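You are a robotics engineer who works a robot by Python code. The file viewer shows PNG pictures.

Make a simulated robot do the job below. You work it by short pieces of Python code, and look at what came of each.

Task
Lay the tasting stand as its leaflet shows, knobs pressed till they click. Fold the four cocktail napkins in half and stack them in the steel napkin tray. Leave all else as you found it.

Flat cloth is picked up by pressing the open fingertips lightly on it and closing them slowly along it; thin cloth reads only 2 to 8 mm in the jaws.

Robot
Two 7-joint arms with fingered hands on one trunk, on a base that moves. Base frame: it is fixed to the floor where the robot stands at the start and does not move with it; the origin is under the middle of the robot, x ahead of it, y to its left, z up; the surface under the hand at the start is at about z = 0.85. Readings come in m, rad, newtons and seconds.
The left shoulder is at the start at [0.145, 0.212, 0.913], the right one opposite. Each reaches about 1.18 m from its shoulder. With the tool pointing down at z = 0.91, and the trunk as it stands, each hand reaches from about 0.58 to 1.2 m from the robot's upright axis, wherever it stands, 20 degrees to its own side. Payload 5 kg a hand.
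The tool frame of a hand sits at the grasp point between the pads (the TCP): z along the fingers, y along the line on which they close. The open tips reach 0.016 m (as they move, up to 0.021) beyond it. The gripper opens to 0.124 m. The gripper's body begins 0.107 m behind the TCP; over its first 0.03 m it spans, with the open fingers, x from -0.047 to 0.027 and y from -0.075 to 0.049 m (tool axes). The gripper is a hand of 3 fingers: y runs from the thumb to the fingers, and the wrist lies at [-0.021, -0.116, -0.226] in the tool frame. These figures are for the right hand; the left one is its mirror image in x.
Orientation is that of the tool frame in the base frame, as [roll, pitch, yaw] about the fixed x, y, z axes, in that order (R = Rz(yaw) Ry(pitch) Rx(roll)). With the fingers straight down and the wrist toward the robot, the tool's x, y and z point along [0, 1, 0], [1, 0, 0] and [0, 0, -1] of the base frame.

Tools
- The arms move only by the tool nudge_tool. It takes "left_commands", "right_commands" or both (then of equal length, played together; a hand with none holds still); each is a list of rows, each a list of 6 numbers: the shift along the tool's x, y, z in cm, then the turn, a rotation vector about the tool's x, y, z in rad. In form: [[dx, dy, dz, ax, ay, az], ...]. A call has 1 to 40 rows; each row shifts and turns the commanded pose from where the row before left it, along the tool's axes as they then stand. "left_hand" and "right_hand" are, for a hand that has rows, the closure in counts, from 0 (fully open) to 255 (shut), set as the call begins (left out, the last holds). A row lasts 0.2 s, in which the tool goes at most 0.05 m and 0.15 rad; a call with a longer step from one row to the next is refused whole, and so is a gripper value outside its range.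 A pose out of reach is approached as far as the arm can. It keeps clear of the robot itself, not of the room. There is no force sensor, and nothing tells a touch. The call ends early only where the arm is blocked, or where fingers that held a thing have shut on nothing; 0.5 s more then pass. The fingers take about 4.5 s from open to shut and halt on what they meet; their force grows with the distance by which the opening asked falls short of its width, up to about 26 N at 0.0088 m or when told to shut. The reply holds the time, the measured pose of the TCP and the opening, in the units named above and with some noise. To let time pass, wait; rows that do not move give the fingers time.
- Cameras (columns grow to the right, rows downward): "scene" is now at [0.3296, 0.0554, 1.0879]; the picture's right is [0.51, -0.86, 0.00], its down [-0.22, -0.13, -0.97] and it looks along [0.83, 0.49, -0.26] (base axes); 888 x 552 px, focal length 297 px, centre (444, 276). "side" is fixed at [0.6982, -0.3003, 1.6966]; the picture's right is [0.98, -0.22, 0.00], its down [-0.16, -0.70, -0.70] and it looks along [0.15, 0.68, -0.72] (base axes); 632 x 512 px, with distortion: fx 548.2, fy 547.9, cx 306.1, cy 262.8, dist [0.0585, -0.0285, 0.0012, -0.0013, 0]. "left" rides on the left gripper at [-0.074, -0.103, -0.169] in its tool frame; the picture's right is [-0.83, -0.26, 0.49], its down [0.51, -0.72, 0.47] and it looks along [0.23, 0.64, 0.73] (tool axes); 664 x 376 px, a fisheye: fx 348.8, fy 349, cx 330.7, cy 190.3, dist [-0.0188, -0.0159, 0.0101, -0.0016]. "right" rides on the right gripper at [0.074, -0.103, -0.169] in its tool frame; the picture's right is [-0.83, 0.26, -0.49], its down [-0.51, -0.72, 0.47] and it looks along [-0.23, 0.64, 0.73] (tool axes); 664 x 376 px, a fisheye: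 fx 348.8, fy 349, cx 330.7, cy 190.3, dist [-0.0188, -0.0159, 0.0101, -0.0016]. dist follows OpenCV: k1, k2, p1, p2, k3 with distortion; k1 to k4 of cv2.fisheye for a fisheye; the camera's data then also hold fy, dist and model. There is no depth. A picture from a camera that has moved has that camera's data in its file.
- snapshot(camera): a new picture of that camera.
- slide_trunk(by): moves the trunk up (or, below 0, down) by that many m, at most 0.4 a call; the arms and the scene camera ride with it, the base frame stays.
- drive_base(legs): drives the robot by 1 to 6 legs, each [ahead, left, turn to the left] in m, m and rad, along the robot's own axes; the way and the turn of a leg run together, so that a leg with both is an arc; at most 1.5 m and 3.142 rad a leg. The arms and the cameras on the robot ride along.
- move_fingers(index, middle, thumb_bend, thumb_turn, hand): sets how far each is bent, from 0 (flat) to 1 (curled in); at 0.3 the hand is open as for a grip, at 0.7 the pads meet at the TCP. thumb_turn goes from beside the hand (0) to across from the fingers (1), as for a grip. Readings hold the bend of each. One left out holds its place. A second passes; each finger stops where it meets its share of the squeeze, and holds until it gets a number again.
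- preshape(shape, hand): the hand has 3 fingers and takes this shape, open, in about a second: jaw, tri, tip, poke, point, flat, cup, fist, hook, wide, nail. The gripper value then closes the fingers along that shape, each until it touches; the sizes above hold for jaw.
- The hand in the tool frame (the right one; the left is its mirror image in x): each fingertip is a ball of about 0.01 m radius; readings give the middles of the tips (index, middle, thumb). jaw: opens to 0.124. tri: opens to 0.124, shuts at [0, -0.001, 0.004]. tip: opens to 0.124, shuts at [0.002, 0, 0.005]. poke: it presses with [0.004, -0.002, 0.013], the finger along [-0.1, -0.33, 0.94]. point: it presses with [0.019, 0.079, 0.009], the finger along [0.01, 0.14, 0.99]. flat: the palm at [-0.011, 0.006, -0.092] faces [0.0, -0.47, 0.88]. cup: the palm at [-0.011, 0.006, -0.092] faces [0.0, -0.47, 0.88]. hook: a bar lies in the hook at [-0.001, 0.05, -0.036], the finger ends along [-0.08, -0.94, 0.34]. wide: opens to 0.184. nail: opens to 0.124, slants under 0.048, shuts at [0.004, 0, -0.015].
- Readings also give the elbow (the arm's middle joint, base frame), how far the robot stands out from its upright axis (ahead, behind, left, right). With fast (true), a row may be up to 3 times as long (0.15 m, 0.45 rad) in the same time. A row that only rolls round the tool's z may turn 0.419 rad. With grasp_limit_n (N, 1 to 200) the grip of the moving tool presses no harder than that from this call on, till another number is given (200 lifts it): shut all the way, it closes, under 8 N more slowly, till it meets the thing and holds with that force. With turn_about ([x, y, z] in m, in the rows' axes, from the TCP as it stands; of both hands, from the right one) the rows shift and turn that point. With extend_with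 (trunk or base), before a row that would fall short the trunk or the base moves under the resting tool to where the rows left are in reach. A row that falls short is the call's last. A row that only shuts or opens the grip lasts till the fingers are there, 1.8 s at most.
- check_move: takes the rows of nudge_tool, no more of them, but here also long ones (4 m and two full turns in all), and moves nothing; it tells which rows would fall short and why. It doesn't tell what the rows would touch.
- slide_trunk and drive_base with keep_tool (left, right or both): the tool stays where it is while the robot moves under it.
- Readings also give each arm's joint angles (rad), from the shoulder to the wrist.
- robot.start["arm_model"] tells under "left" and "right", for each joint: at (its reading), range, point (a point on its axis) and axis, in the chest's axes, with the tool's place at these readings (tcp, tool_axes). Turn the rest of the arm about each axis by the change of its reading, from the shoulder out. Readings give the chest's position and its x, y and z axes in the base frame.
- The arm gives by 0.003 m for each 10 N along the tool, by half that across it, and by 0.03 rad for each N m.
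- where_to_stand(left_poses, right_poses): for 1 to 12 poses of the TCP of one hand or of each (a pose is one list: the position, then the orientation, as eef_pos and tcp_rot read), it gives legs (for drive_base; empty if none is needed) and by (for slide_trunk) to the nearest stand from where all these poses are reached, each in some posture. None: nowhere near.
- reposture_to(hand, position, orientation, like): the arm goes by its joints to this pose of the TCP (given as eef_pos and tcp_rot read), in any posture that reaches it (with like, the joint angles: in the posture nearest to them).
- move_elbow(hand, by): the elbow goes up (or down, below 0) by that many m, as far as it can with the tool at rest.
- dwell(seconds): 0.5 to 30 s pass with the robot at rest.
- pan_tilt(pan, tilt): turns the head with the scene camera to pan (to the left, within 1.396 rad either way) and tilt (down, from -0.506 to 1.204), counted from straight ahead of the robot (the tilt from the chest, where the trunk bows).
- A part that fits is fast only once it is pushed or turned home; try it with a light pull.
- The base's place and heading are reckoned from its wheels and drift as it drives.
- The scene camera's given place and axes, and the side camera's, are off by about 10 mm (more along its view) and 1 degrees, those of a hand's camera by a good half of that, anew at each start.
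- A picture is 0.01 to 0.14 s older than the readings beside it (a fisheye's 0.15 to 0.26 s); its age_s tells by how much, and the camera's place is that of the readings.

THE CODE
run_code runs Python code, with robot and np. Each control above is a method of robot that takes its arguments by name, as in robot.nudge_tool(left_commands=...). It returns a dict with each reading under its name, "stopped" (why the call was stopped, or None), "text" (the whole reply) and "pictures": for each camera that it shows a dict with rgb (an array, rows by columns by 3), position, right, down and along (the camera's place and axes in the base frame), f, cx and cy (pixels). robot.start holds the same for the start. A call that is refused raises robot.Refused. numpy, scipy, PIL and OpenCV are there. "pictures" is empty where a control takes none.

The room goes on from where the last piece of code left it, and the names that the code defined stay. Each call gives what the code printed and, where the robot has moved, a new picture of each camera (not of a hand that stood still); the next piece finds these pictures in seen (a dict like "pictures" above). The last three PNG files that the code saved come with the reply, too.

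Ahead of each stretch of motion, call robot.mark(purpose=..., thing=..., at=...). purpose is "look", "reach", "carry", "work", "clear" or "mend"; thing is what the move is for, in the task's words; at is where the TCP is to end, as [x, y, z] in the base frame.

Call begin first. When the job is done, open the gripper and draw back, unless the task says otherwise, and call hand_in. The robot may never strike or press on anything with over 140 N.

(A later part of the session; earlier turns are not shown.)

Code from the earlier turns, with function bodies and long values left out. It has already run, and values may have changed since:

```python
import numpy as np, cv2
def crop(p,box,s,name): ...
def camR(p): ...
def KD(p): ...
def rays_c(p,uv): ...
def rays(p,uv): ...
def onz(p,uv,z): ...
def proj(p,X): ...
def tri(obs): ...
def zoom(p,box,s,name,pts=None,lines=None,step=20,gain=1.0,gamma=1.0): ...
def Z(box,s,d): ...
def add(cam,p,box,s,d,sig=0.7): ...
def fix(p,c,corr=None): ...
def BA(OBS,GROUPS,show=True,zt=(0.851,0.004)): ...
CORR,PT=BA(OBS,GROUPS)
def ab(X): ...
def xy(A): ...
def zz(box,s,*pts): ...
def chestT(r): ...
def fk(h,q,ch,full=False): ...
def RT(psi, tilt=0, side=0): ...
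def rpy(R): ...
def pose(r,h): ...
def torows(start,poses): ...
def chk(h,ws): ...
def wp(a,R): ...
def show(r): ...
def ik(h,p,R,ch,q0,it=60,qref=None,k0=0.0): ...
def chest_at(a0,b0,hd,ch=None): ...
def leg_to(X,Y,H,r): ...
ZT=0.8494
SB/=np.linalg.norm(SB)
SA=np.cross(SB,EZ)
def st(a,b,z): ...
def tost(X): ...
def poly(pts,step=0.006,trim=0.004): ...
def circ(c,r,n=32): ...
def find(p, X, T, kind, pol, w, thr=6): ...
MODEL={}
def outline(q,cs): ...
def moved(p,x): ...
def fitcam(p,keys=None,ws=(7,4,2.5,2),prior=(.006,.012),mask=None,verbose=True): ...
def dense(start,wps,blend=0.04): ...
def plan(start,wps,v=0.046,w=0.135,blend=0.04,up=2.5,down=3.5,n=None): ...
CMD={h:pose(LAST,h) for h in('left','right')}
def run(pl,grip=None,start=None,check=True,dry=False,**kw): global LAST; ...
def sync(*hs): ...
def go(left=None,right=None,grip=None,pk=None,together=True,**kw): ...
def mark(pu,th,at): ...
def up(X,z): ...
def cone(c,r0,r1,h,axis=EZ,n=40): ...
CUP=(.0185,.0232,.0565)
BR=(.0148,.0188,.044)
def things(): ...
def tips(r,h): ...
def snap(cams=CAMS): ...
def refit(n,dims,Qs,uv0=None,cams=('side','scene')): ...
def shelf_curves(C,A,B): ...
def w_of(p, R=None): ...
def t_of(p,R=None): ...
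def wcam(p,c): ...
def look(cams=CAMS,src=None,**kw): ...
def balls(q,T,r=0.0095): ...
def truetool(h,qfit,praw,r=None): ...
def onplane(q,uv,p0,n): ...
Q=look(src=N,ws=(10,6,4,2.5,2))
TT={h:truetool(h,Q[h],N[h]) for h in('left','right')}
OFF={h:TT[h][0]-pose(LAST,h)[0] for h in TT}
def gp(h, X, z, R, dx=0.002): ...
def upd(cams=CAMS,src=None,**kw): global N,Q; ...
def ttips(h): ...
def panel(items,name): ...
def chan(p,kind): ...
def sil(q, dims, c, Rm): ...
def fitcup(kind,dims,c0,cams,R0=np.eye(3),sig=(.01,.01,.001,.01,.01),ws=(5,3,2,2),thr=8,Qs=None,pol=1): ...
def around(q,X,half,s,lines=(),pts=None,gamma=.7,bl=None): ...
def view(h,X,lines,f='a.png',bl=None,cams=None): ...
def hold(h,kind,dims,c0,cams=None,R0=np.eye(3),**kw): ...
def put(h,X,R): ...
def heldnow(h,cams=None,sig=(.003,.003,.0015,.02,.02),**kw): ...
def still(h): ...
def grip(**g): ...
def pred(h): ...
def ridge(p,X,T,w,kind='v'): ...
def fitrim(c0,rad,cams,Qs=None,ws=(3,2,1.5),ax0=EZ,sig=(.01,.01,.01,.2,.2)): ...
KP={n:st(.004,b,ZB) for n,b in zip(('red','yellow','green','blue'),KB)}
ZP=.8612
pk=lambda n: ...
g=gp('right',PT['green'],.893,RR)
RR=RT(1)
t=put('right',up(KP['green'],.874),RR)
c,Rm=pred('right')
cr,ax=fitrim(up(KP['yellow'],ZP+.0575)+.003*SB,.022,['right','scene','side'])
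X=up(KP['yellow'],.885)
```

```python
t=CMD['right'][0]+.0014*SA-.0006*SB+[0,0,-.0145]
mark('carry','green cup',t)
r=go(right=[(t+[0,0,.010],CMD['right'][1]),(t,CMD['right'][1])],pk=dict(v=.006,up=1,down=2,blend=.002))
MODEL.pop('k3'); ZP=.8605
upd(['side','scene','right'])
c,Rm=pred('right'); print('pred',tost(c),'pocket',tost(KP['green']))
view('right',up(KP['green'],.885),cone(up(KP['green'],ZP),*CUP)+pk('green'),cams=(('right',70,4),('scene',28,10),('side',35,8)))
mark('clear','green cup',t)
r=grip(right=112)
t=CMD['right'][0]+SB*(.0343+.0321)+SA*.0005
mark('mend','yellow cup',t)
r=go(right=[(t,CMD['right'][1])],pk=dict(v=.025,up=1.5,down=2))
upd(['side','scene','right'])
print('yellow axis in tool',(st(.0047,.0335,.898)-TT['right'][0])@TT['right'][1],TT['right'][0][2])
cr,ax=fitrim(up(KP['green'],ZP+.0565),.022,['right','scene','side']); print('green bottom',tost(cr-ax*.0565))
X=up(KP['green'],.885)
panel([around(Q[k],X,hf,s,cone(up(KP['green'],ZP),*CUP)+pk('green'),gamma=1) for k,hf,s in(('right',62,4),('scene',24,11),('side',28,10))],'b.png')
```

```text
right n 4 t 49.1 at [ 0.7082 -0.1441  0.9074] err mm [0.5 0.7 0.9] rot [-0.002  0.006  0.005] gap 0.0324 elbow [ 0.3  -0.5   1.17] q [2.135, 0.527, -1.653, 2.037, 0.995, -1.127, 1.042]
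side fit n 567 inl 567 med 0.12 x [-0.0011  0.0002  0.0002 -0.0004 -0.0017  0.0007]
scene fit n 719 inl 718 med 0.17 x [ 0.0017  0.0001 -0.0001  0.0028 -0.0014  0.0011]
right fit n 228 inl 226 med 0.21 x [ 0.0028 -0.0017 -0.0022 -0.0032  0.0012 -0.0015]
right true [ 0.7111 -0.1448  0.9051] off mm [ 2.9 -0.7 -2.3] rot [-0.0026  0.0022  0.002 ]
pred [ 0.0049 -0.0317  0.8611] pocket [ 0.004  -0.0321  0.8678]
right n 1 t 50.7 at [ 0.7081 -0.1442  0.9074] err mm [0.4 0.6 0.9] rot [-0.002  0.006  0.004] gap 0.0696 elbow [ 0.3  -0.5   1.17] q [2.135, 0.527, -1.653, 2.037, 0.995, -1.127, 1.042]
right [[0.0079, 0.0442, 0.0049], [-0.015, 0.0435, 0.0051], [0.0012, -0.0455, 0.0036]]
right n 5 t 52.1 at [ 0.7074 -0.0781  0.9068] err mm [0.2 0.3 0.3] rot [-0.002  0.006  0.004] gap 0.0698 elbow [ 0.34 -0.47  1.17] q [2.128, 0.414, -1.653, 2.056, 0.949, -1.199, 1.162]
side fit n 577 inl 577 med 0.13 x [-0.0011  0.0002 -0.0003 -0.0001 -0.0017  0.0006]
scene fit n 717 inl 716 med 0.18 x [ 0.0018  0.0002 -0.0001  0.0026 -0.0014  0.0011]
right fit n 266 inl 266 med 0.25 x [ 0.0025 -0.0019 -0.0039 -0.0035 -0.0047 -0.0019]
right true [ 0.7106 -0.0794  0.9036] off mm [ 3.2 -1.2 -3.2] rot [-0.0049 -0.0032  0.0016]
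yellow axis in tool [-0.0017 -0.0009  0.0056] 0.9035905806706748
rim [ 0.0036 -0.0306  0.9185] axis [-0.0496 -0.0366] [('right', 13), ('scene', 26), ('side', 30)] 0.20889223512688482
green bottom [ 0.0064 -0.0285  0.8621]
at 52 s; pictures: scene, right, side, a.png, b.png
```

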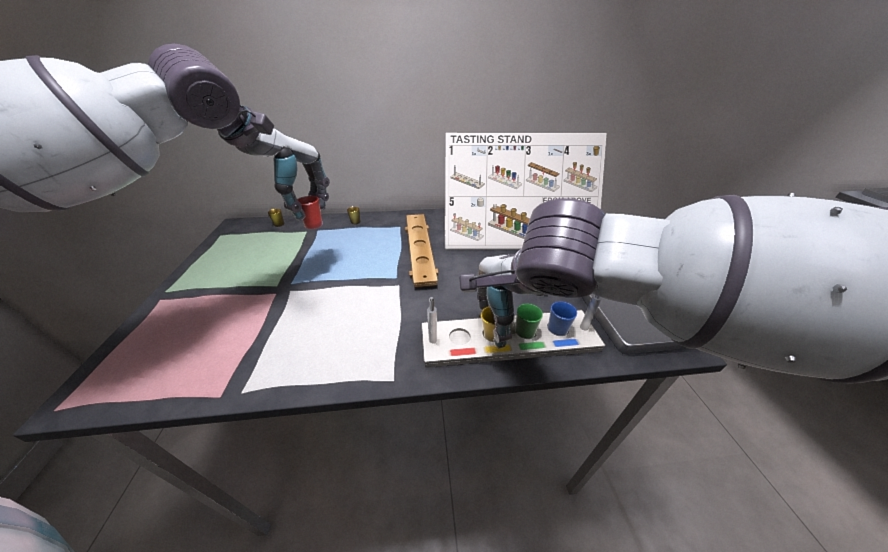

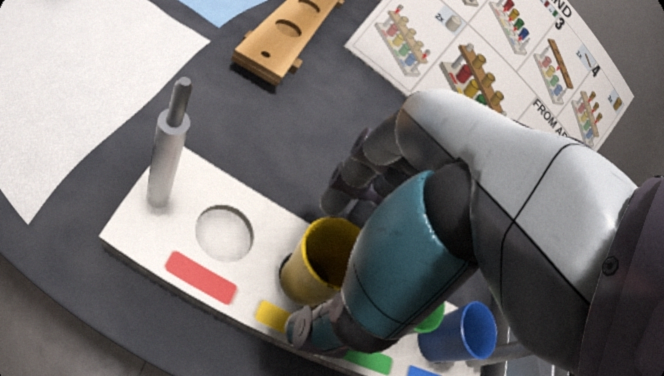

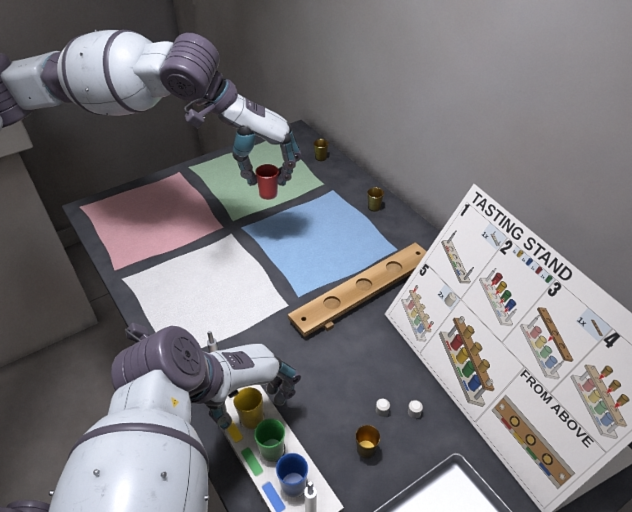

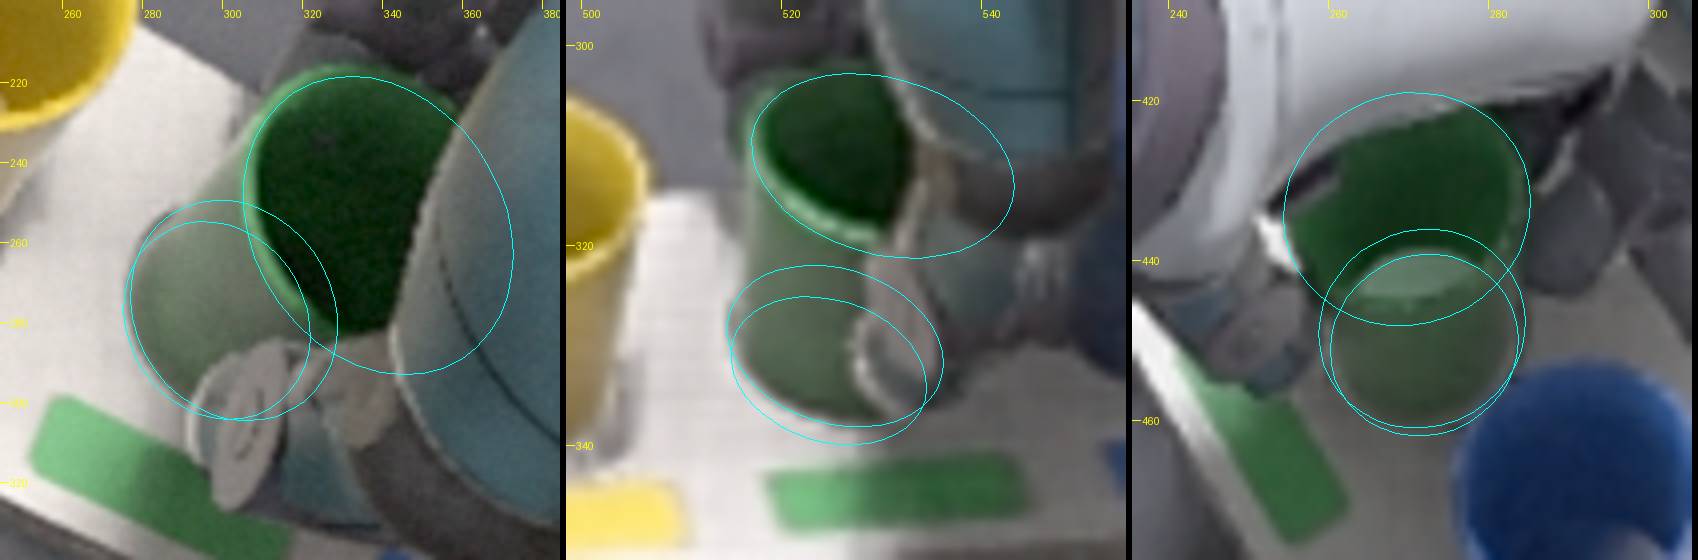

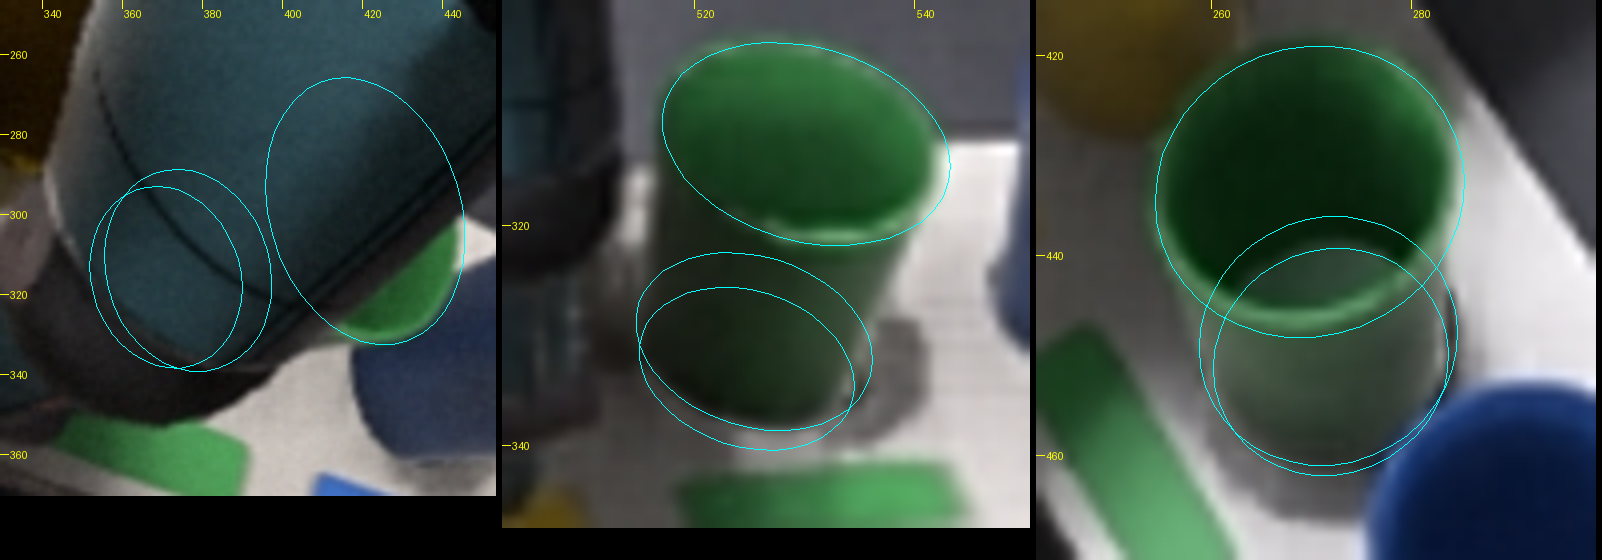

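```python
mark('mend','yellow cup',CMD['right'][0]+.002*SB)
r=grip(right=255)
upd(['side','scene','right'])
X=up(KP['yellow'],.885)
vw=lambda f:panel([around(Q[k],X,hf,s,cone(up(KP['yellow'],ZP),*CUP)+pk('yellow'),gamma=.9) for k,hf,s in(('right',62,5),('scene',24,11),('side',28,10))],f)
vw('a.png')
t=CMD['right'][0]+.002*SB-.0004*SA
r=go(right=[(t+[0,0,.0012],CMD['right'][1])],pk=dict(v=.003,up=1,down=1))
upd(['side','scene','right']); vw('b.png')
```

```text
right n 1 t 54.4 at [ 0.7073 -0.078   0.9067] err mm [0.2 0.4 0.2] rot [-0.001  0.006  0.005] gap 0.0346 elbow [ 0.34 -0.47  1.17] q [2.128, 0.414, -1.653, 2.056, 0.949, -1.199, 1.162]
right [[0.0093, 0.0272, 0.005], [-0.0153, 0.0248, 0.0049], [-0.0005, -0.029, 0.0034]]
side fit n 587 inl 587 med 0.13 x [-0.001   0.0002 -0.0006  0.0001 -0.0016  0.0007]
scene fit n 724 inl 721 med 0.18 x [ 0.0016  0.0001 -0.0001  0.0027 -0.0014  0.001 ]
right fit n 276 inl 276 med 0.24 x [ 0.0022 -0.0016 -0.0043 -0.0032 -0.006  -0.0026]
right true [ 0.7106 -0.079   0.9032] off mm [ 3.3 -1.  -3.5] rot [-0.0051 -0.0046  0.0009]
right n 2 t 55.2 at [ 0.7066 -0.0763  0.9088] err mm [-0.   0.1  1.1] rot [-0.001  0.006  0.005] gap 0.0342 elbow [ 0.34 -0.47  1.17] q [2.129, 0.414, -1.649, 2.059, 0.951, -1.203, 1.166]
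side fit n 588 inl 588 med 0.13 x [-0.001   0.0002 -0.0005  0.0001 -0.0016  0.0007]
scene fit n 725 inl 723 med 0.18 x [ 0.0017  0.0002 -0.0002  0.0027 -0.0013  0.001 ]
right fit n 282 inl 280 med 0.25 x [ 0.0026 -0.002  -0.0048 -0.0032 -0.0047 -0.0025]
right true [ 0.7099 -0.0777  0.9047] off mm [ 3.3 -1.4 -4.1] rot [-0.0046 -0.0034  0.001 ]
at 55 s; pictures: scene, right, side, a.png, b.png
```

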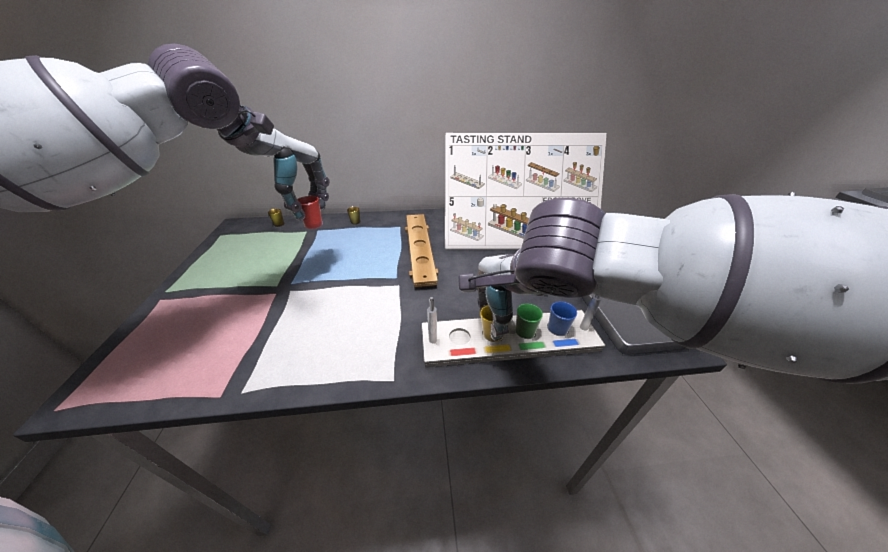

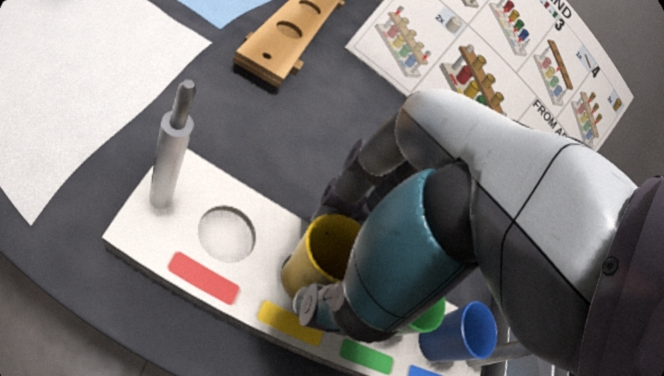

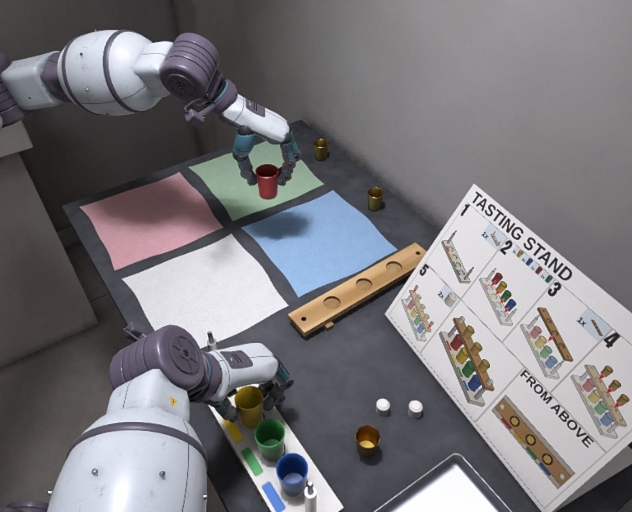

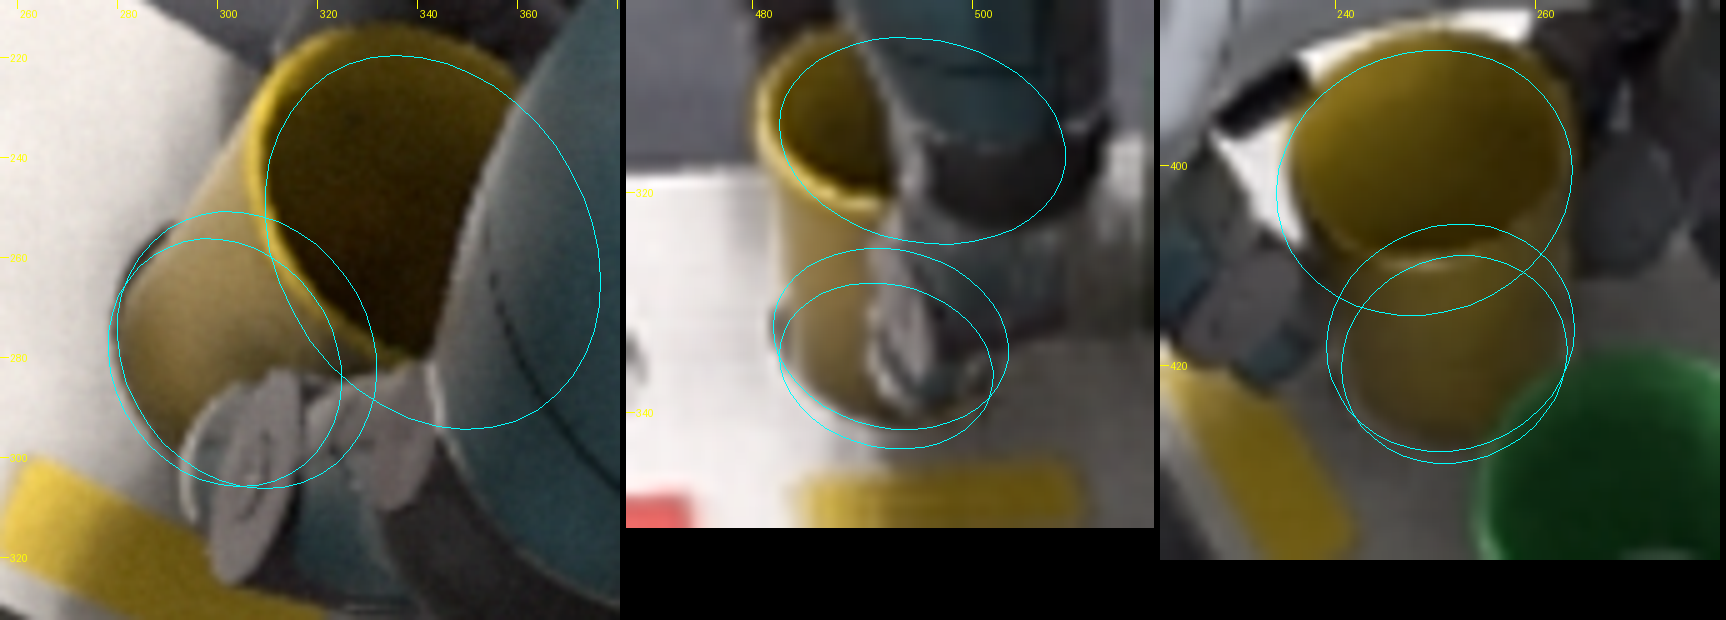

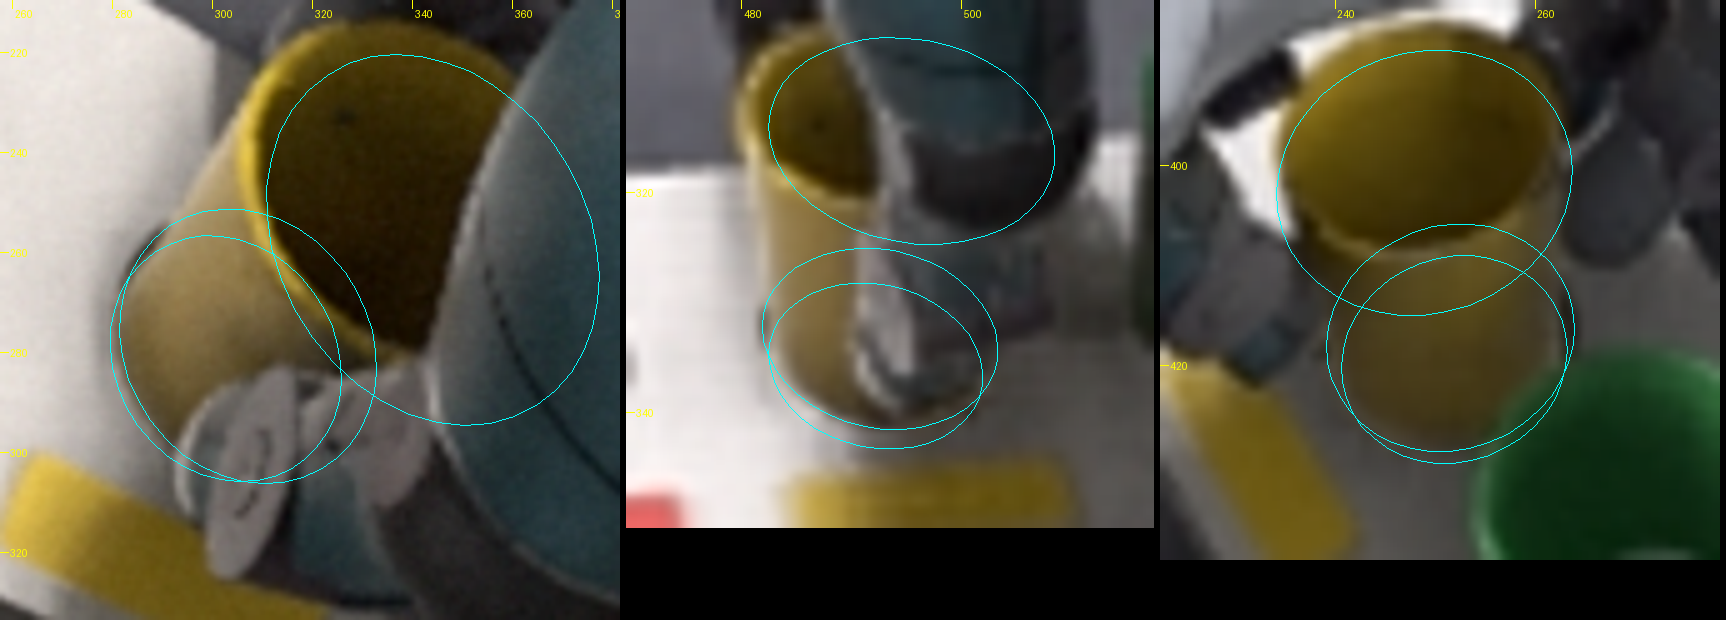

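```python
mark('clear','yellow cup',CMD['right'][0])
r=grip(right=135)
upd(['side','scene','right']); vw('a.png')
cr,ax=fitrim(up(KP['yellow'],ZP+.0565),.022,['right','scene','side'])
```

```text
right n 1 t 56.8 at [ 0.7067 -0.0764  0.9088] err mm [0.  0.  1.1] rot [-0.001  0.006  0.005] gap 0.0572 elbow [ 0.34 -0.47  1.17] q [2.129, 0.412, -1.649, 2.058, 0.951, -1.203, 1.166]
right [[0.0096, 0.0392, 0.0049], [-0.0159, 0.0387, 0.0056], [0.0001, -0.0395, 0.0043]]
side fit n 582 inl 581 med 0.13 x [-0.0011  0.0002 -0.0003 -0.     -0.0017  0.0006]
scene fit n 722 inl 721 med 0.18 x [ 0.0016  0.0001 -0.0001  0.0027 -0.0014  0.001 ]
right fit n 272 inl 272 med 0.22 x [ 0.0024 -0.0017 -0.004  -0.0034 -0.0049 -0.0025]
right true [ 0.71   -0.0775  0.9055] off mm [ 3.3 -1.1 -3.3] rot [-0.0049 -0.0034  0.001 ]
rim [0.0059 0.0333 0.9148] axis [-0.0037  0.0287] [('right', 22), ('scene', 16), ('side', 13)] 0.2408257495326517
at 57 s; pictures: scene, right, side, a.png
```

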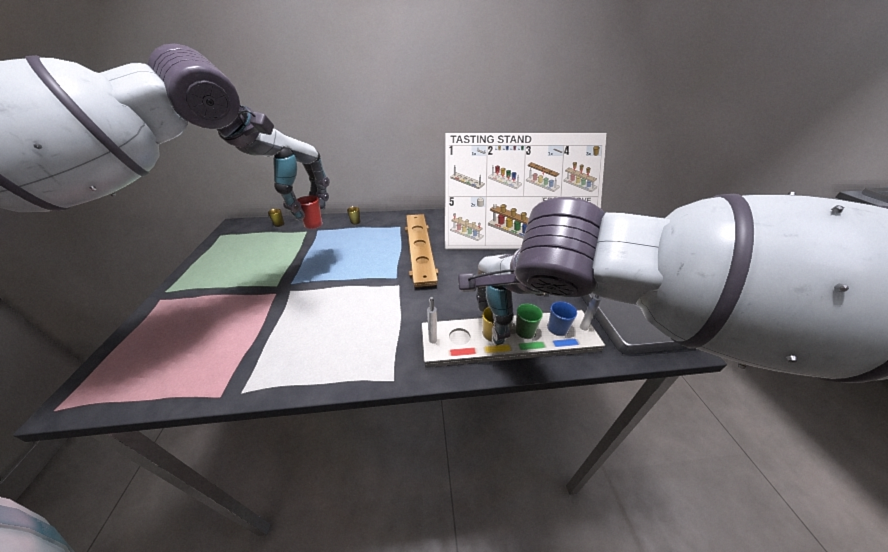

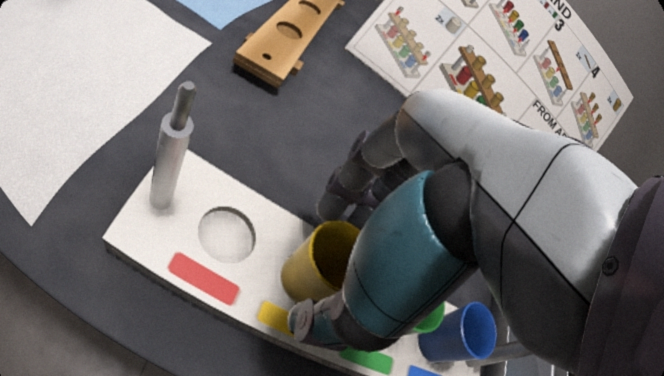

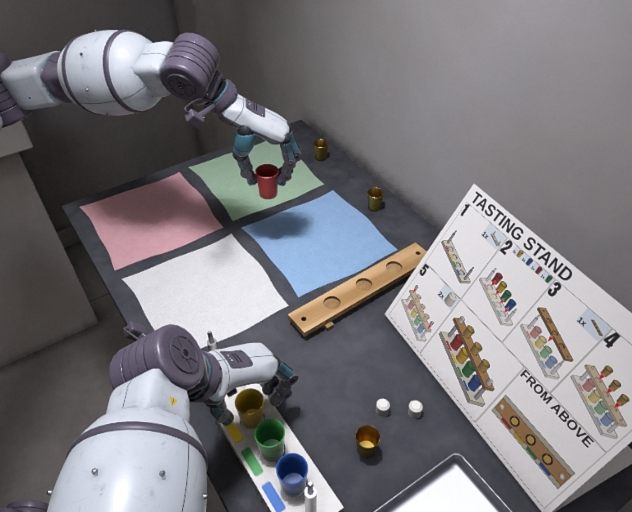

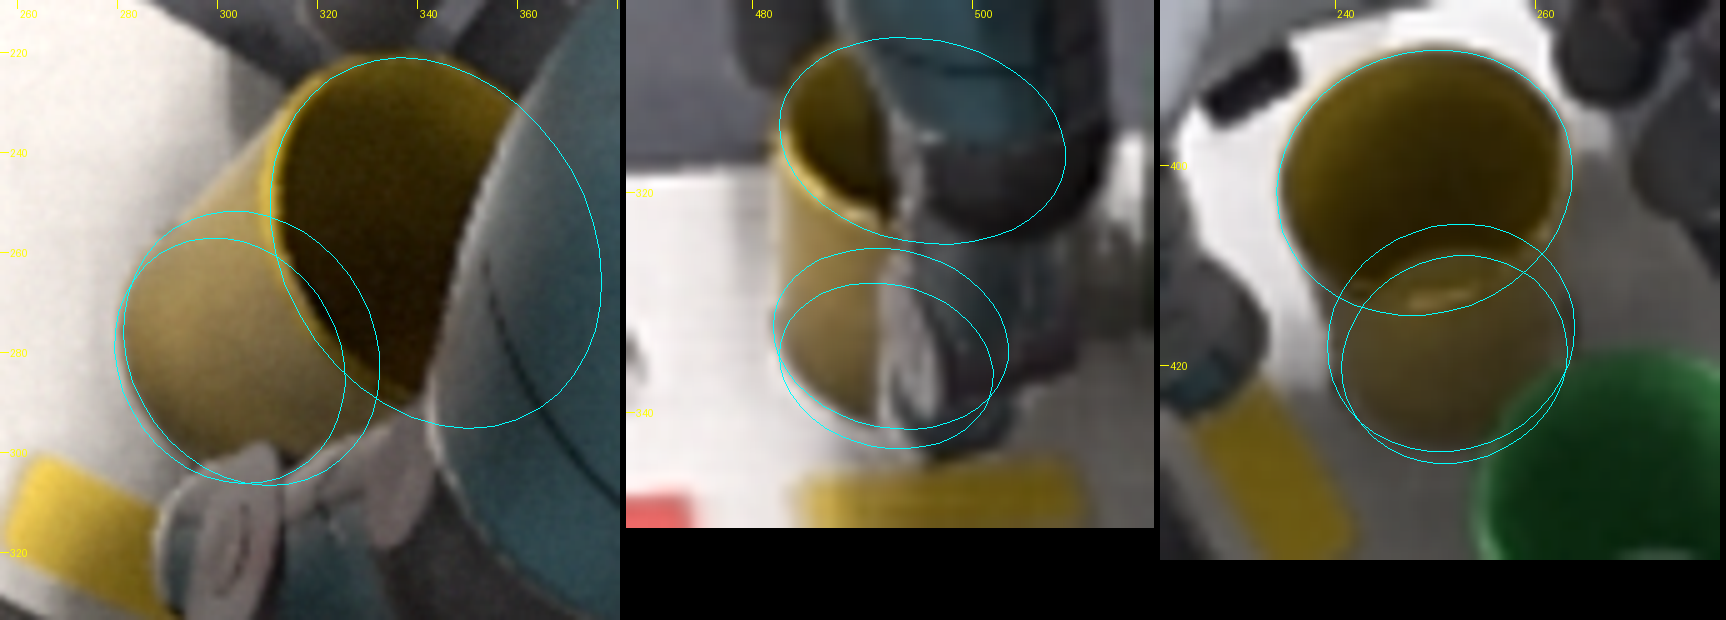

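```python
sync('right'); RR=RT(5); OFF['right']=xy((.0035,-.002,-.002)); g=gp('right',PT['br1'],.882,RR)
mark('reach','brass cup',g+[0,0,.04])
r=go(right=[(up(CMD['right'][0],.97),CMD['right'][1]),(up(g,.97),RR),(g+[0,0,.04],RR)],pk=dict(blend=.025),grip={'right':132})
upd(['side','scene','right'])
c,Rm=fitcup('brass',BR,up(PT['br1'],ZT),['right','scene','side'],sig=(.005,.005,.0002,.001,.001)); print('was',ab(PT['br1']))
view('right',c+[0,0,.02],cone(up(PT['br1'],ZT),*BR),cams=(('right',60,5),('scene',24,11),('side',28,10)))
```

```text
right n 10 t 59.3 at [ 0.8357 -0.2176  0.9241] err mm [-0.2 -0.5  0.1] rot [-0.005 -0.004 -0.007] gap 0.0586 elbow [ 0.34 -0.47  1.17] q [2.126, 0.428, -1.609, 1.628, 1.189, -0.988, 0.648]
side fit n 617 inl 617 med 0.13 x [-0.0012  0.0005  0.0004 -0.0006 -0.0016  0.0005]
scene fit n 739 inl 737 med 0.18 x [ 0.0018  0.0001 -0.0003  0.0029 -0.0014  0.0011]
right fit n 150 inl 148 med 0.11 x [ 0.0025 -0.0038  0.001  -0.0055 -0.      0.0013]
right true [ 0.8381 -0.22    0.9252] off mm [ 2.4 -2.3  1.1] rot [-0.0052  0.0019  0.0048]
brass bottom [ 0.8408 -0.223   0.8494] axis [-0.0001  0.0001  1.    ] [('right', 65, 64), ('scene', 61, 60), ('side', 27, 25)]
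was [ 0.8385 -0.2212  0.8932]
at 59 s; pictures: scene, right, side, a.png
```

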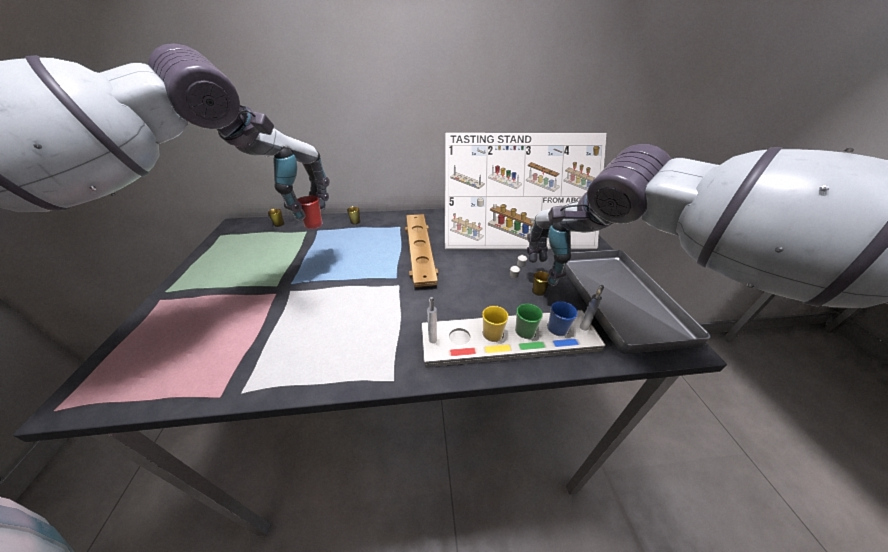

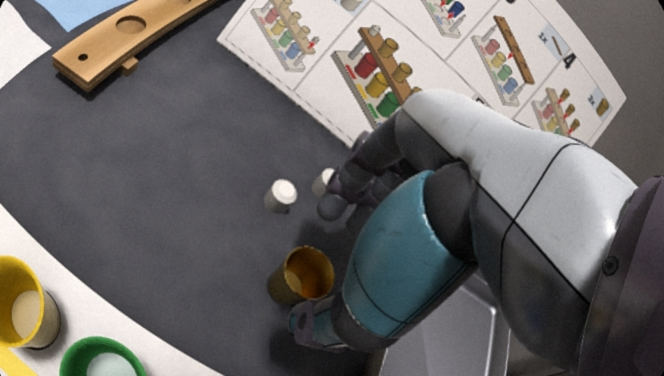

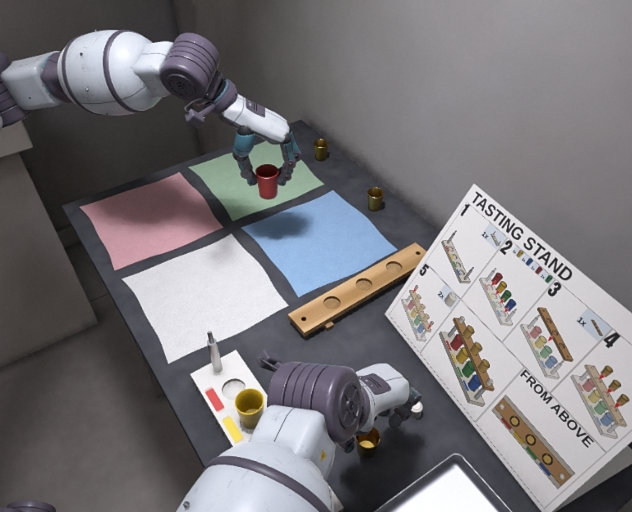

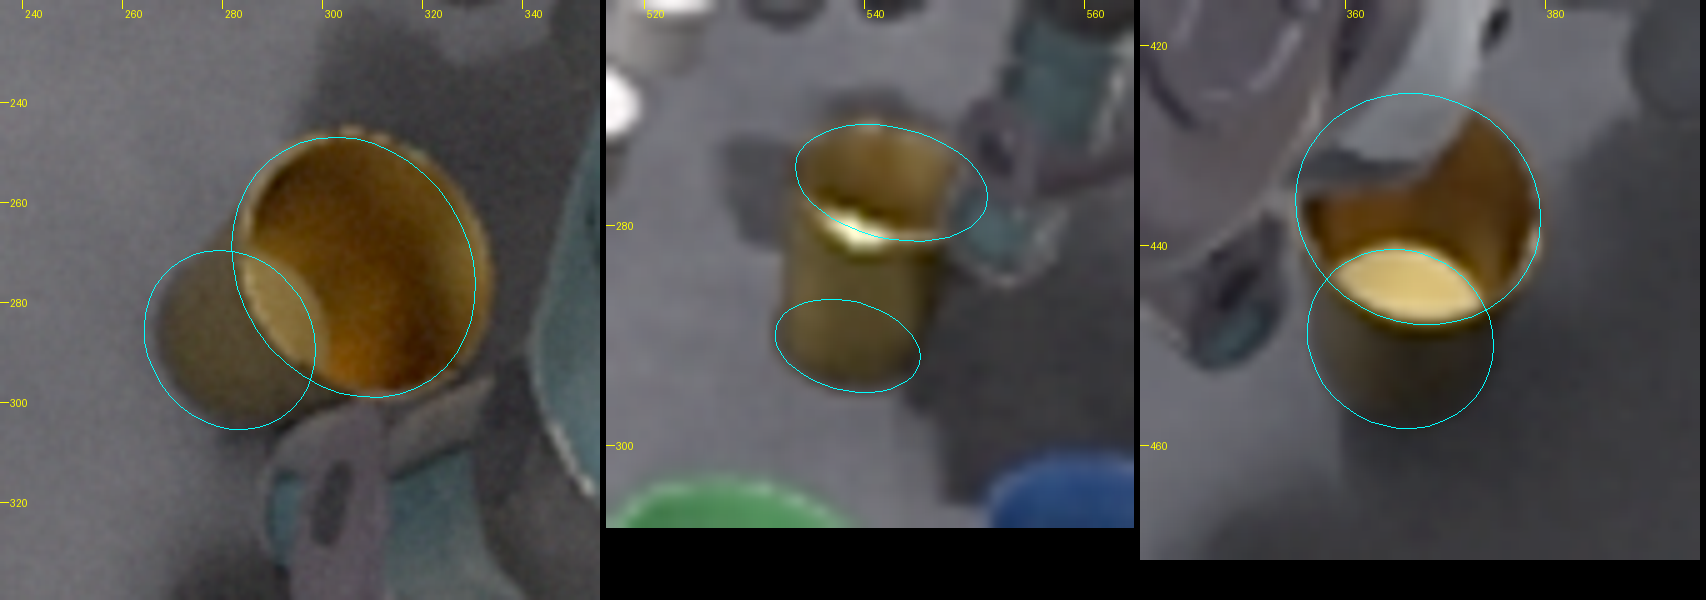

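```python
sync('right'); OFF['right'][2]=0
g=gp('right',.7*c+.3*PT['br1'],.882,RR); mark('reach','brass cup',g)
r=go(right=[(g,RR)],pk=dict(v=.025,up=1.5,down=2.5))
r=grip(right=255)
upd()
c,Rm=hold('right','brass',BR,up(PT['br1'],ZT),sig=(.002,.002,.0003,.005,.005))
view('right',c+[0,0,.02],cone(c,*BR,axis=Rm[:,2]),cams=(('right',60,5),('scene',24,11),('side',28,10)))
c,Rm=pred('left')
view('left',c+[0,0,.02],cone(c,*CUP,axis=Rm[:,2]),f='b.png',cams=(('left',60,5),('scene',24,11),('side',28,10)))
```

```text
right n 4 t 60.5 at [ 0.8387 -0.2178  0.8826] err mm [0.2 0.3 0.6] rot [ 0.003 -0.003  0.001] gap 0.0586 elbow [ 0.34 -0.47  1.14] q [2.079, 0.421, -1.632, 1.606, 1.155, -0.939, 0.644]
right n 1 t 62.6 at [ 0.8382 -0.2177  0.8821] err mm [-0.3  0.4  0.1] rot [ 0.003 -0.001  0.001] gap 0.0238 elbow [ 0.34 -0.47  1.14] q [2.079, 0.422, -1.632, 1.607, 1.154, -0.939, 0.644]
right [[0.0093, 0.0209, 0.0052], [-0.0158, 0.0191, 0.0059], [-0.0001, -0.0262, 0.003]]
side fit n 627 inl 627 med 0.13 x [-0.0011  0.0004  0.0003 -0.0005 -0.0016  0.0006]
scene fit n 737 inl 735 med 0.18 x [ 0.0018  0.0001 -0.0002  0.0028 -0.0012  0.0011]
left fit n 304 inl 302 med 0.16 x [ 0.0029 -0.0004 -0.0036  0.0079  0.0016  0.0031]
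right fit n 73 inl 73 med 0.06 x [ 0.0031 -0.0034  0.002  -0.0086  0.0013  0.0007]
left true [0.9533 0.275  1.0275] off mm [ 2.7  3.7 -3.2] rot [ 0.008  -0.0012  0.0066]
right true [ 0.8409 -0.2204  0.8841] off mm [ 2.7 -2.7  2. ] rot [-0.0076  0.0042  0.0042]
brass bottom [ 0.8419 -0.2243  0.8494] axis [0.0161 0.047  0.9988] [('right', 35, 28), ('scene', 40, 39), ('side', 10, 10)]
 in tool [-0.0038  0.0007  0.0347] [ 0.0411  0.0171 -0.999 ]
at 63 s; pictures: scene, right, side, a.png, b.png
```

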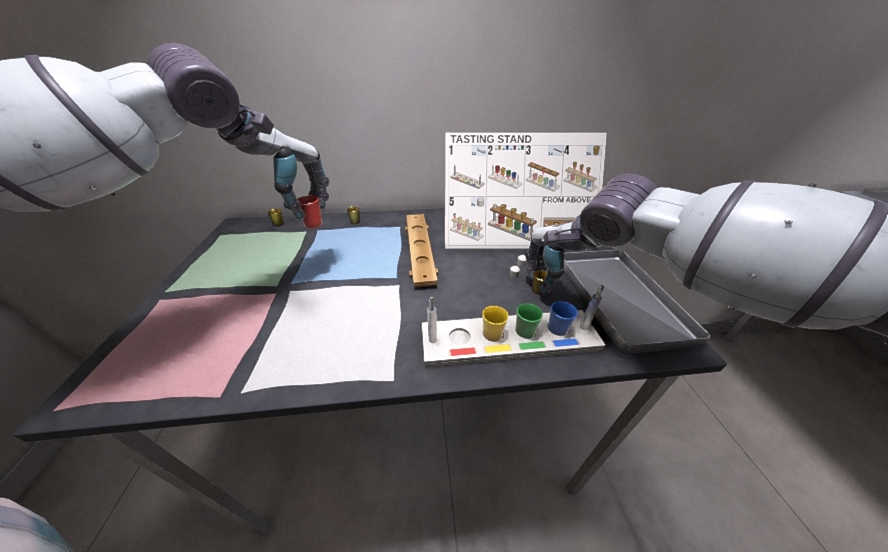

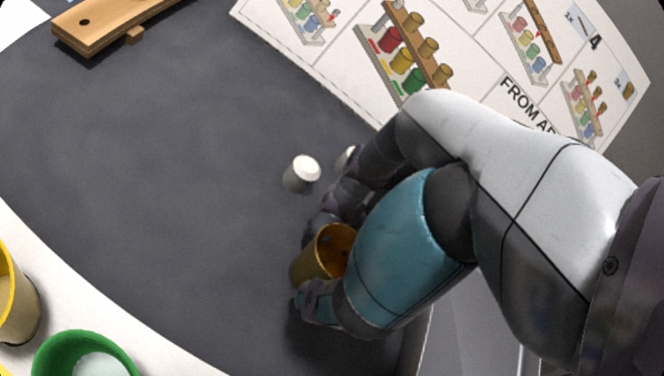

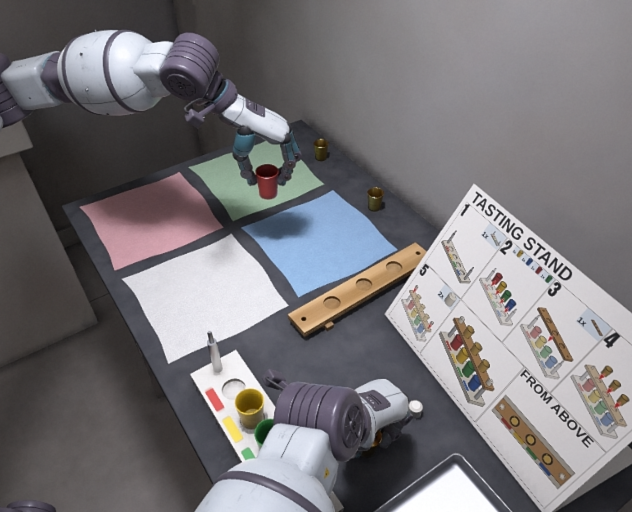

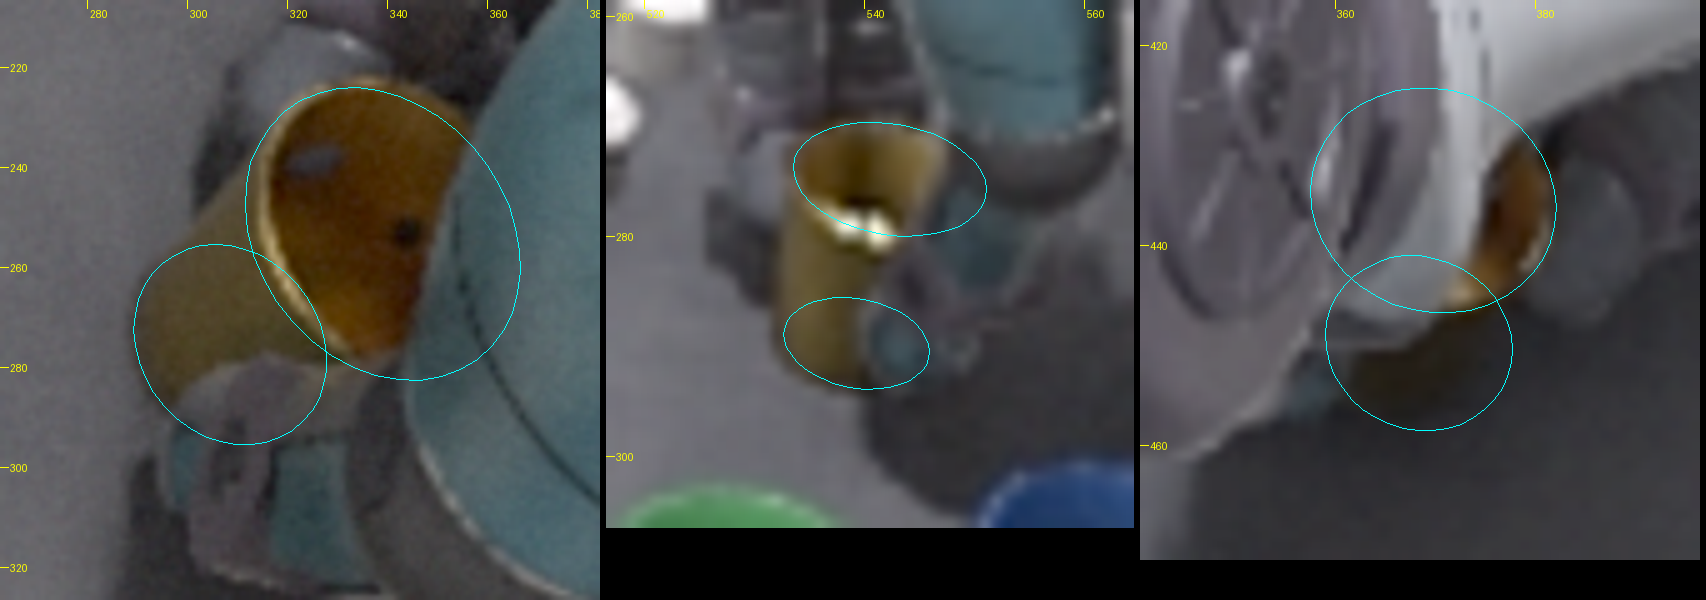

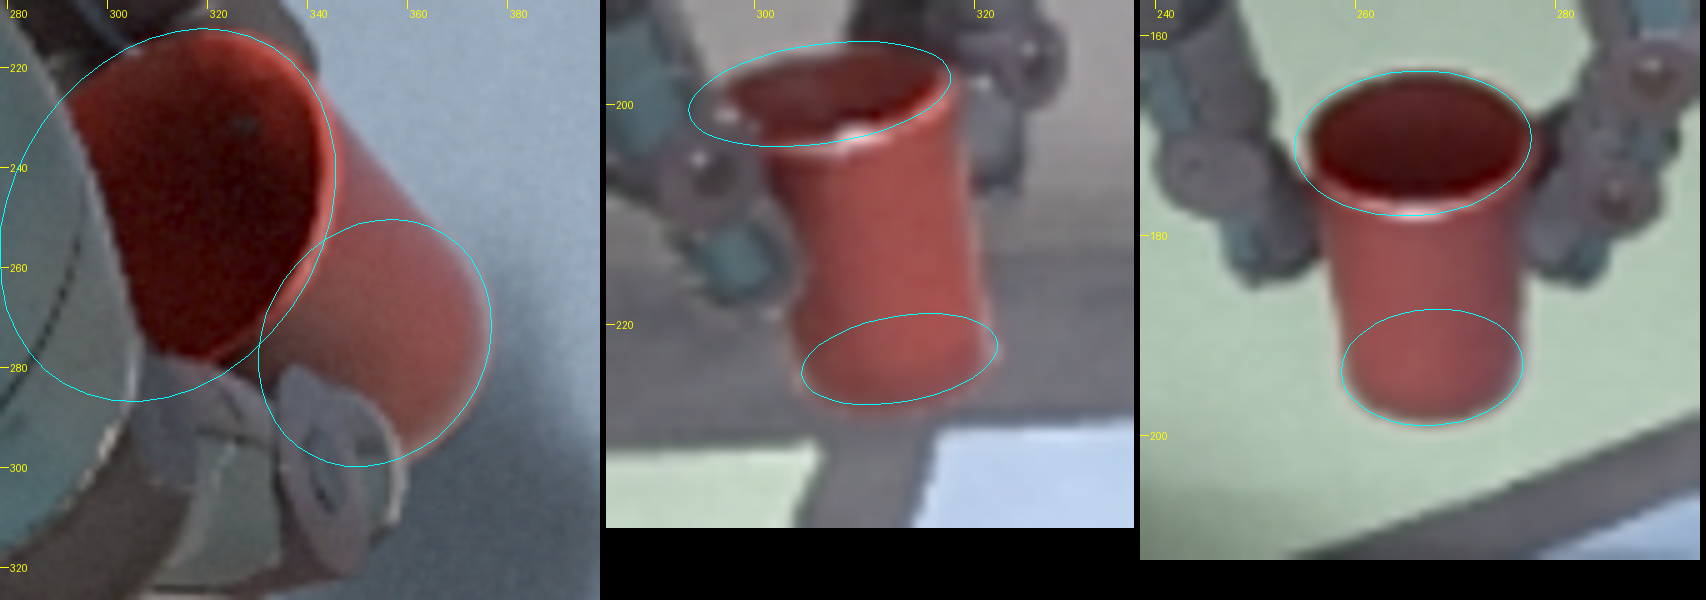

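```python
sync(); RL=RT(-6); OFF['left']=xy((.002,.002,-.003))
t=put('left',up(KP['red'],.877),RL)
mark('carry','red cup',t)
pl=plan(CMD['left'],[(xy((.76,.0,1.035)),RL,.06),(up(t,1.0),RL,.02),(t,RL)])
pr=plan(CMD['right'],[(up(CMD['right'][0],.97),CMD['right'][1]),(xy((.78,-.47,1.02)),RT(0))],blend=.05)
r=run({'left':pl,'right':pr})
upd(['side','scene','left'])
c,Rm=pred('left'); print('red to pocket',tost(KP['red'])-tost(c))
view('left',c+[0,0,.02],cone(c,*CUP,axis=Rm[:,2])+pk('red'),f='b.png',cams=(('left',70,4),('scene',28,10),('side',35,8)))
```

```text
left n 14 t 65.8 at [ 0.7063 -0.0212  0.922 ] err mm [-0.3 -0.1  1.1] rot [-0.002  0.002 -0.008] gap 0.0328 elbow [0.73 0.4  1.3 ] q [-0.517, 2.243, 0.953, 2.414, 1.007, -1.457, 2.042]
right n 14 t 65.8 at [ 0.7808 -0.4702  1.0204] err mm [ 0.8 -0.2  0.4] rot [-0.002  0.002  0.002] gap 0.0236 elbow [ 0.23 -0.53  1.2 ] q [2.192, 0.691, -1.508, 1.447, 1.489, -1.045, 0.192]
side fit n 615 inl 614 med 0.12 x [-0.002   0.0003 -0.0017  0.0006 -0.0025  0.0001]
scene fit n 513 inl 506 med 0.19 x [ 0.0021 -0.0002 -0.0001  0.003  -0.0006  0.0011]
left fit n 246 inl 242 med 0.2 x [ 0.0046 -0.0011 -0.0026  0.0065 -0.003   0.0001]
left true [ 0.712  -0.0205  0.9203] off mm [ 5.8  0.7 -1.7] rot [ 0.0051 -0.0051  0.0036]
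red to pocket [-0.0036  0.0013 -0.0116]
at 66 s; pictures: scene, right, left, side, b.png
```

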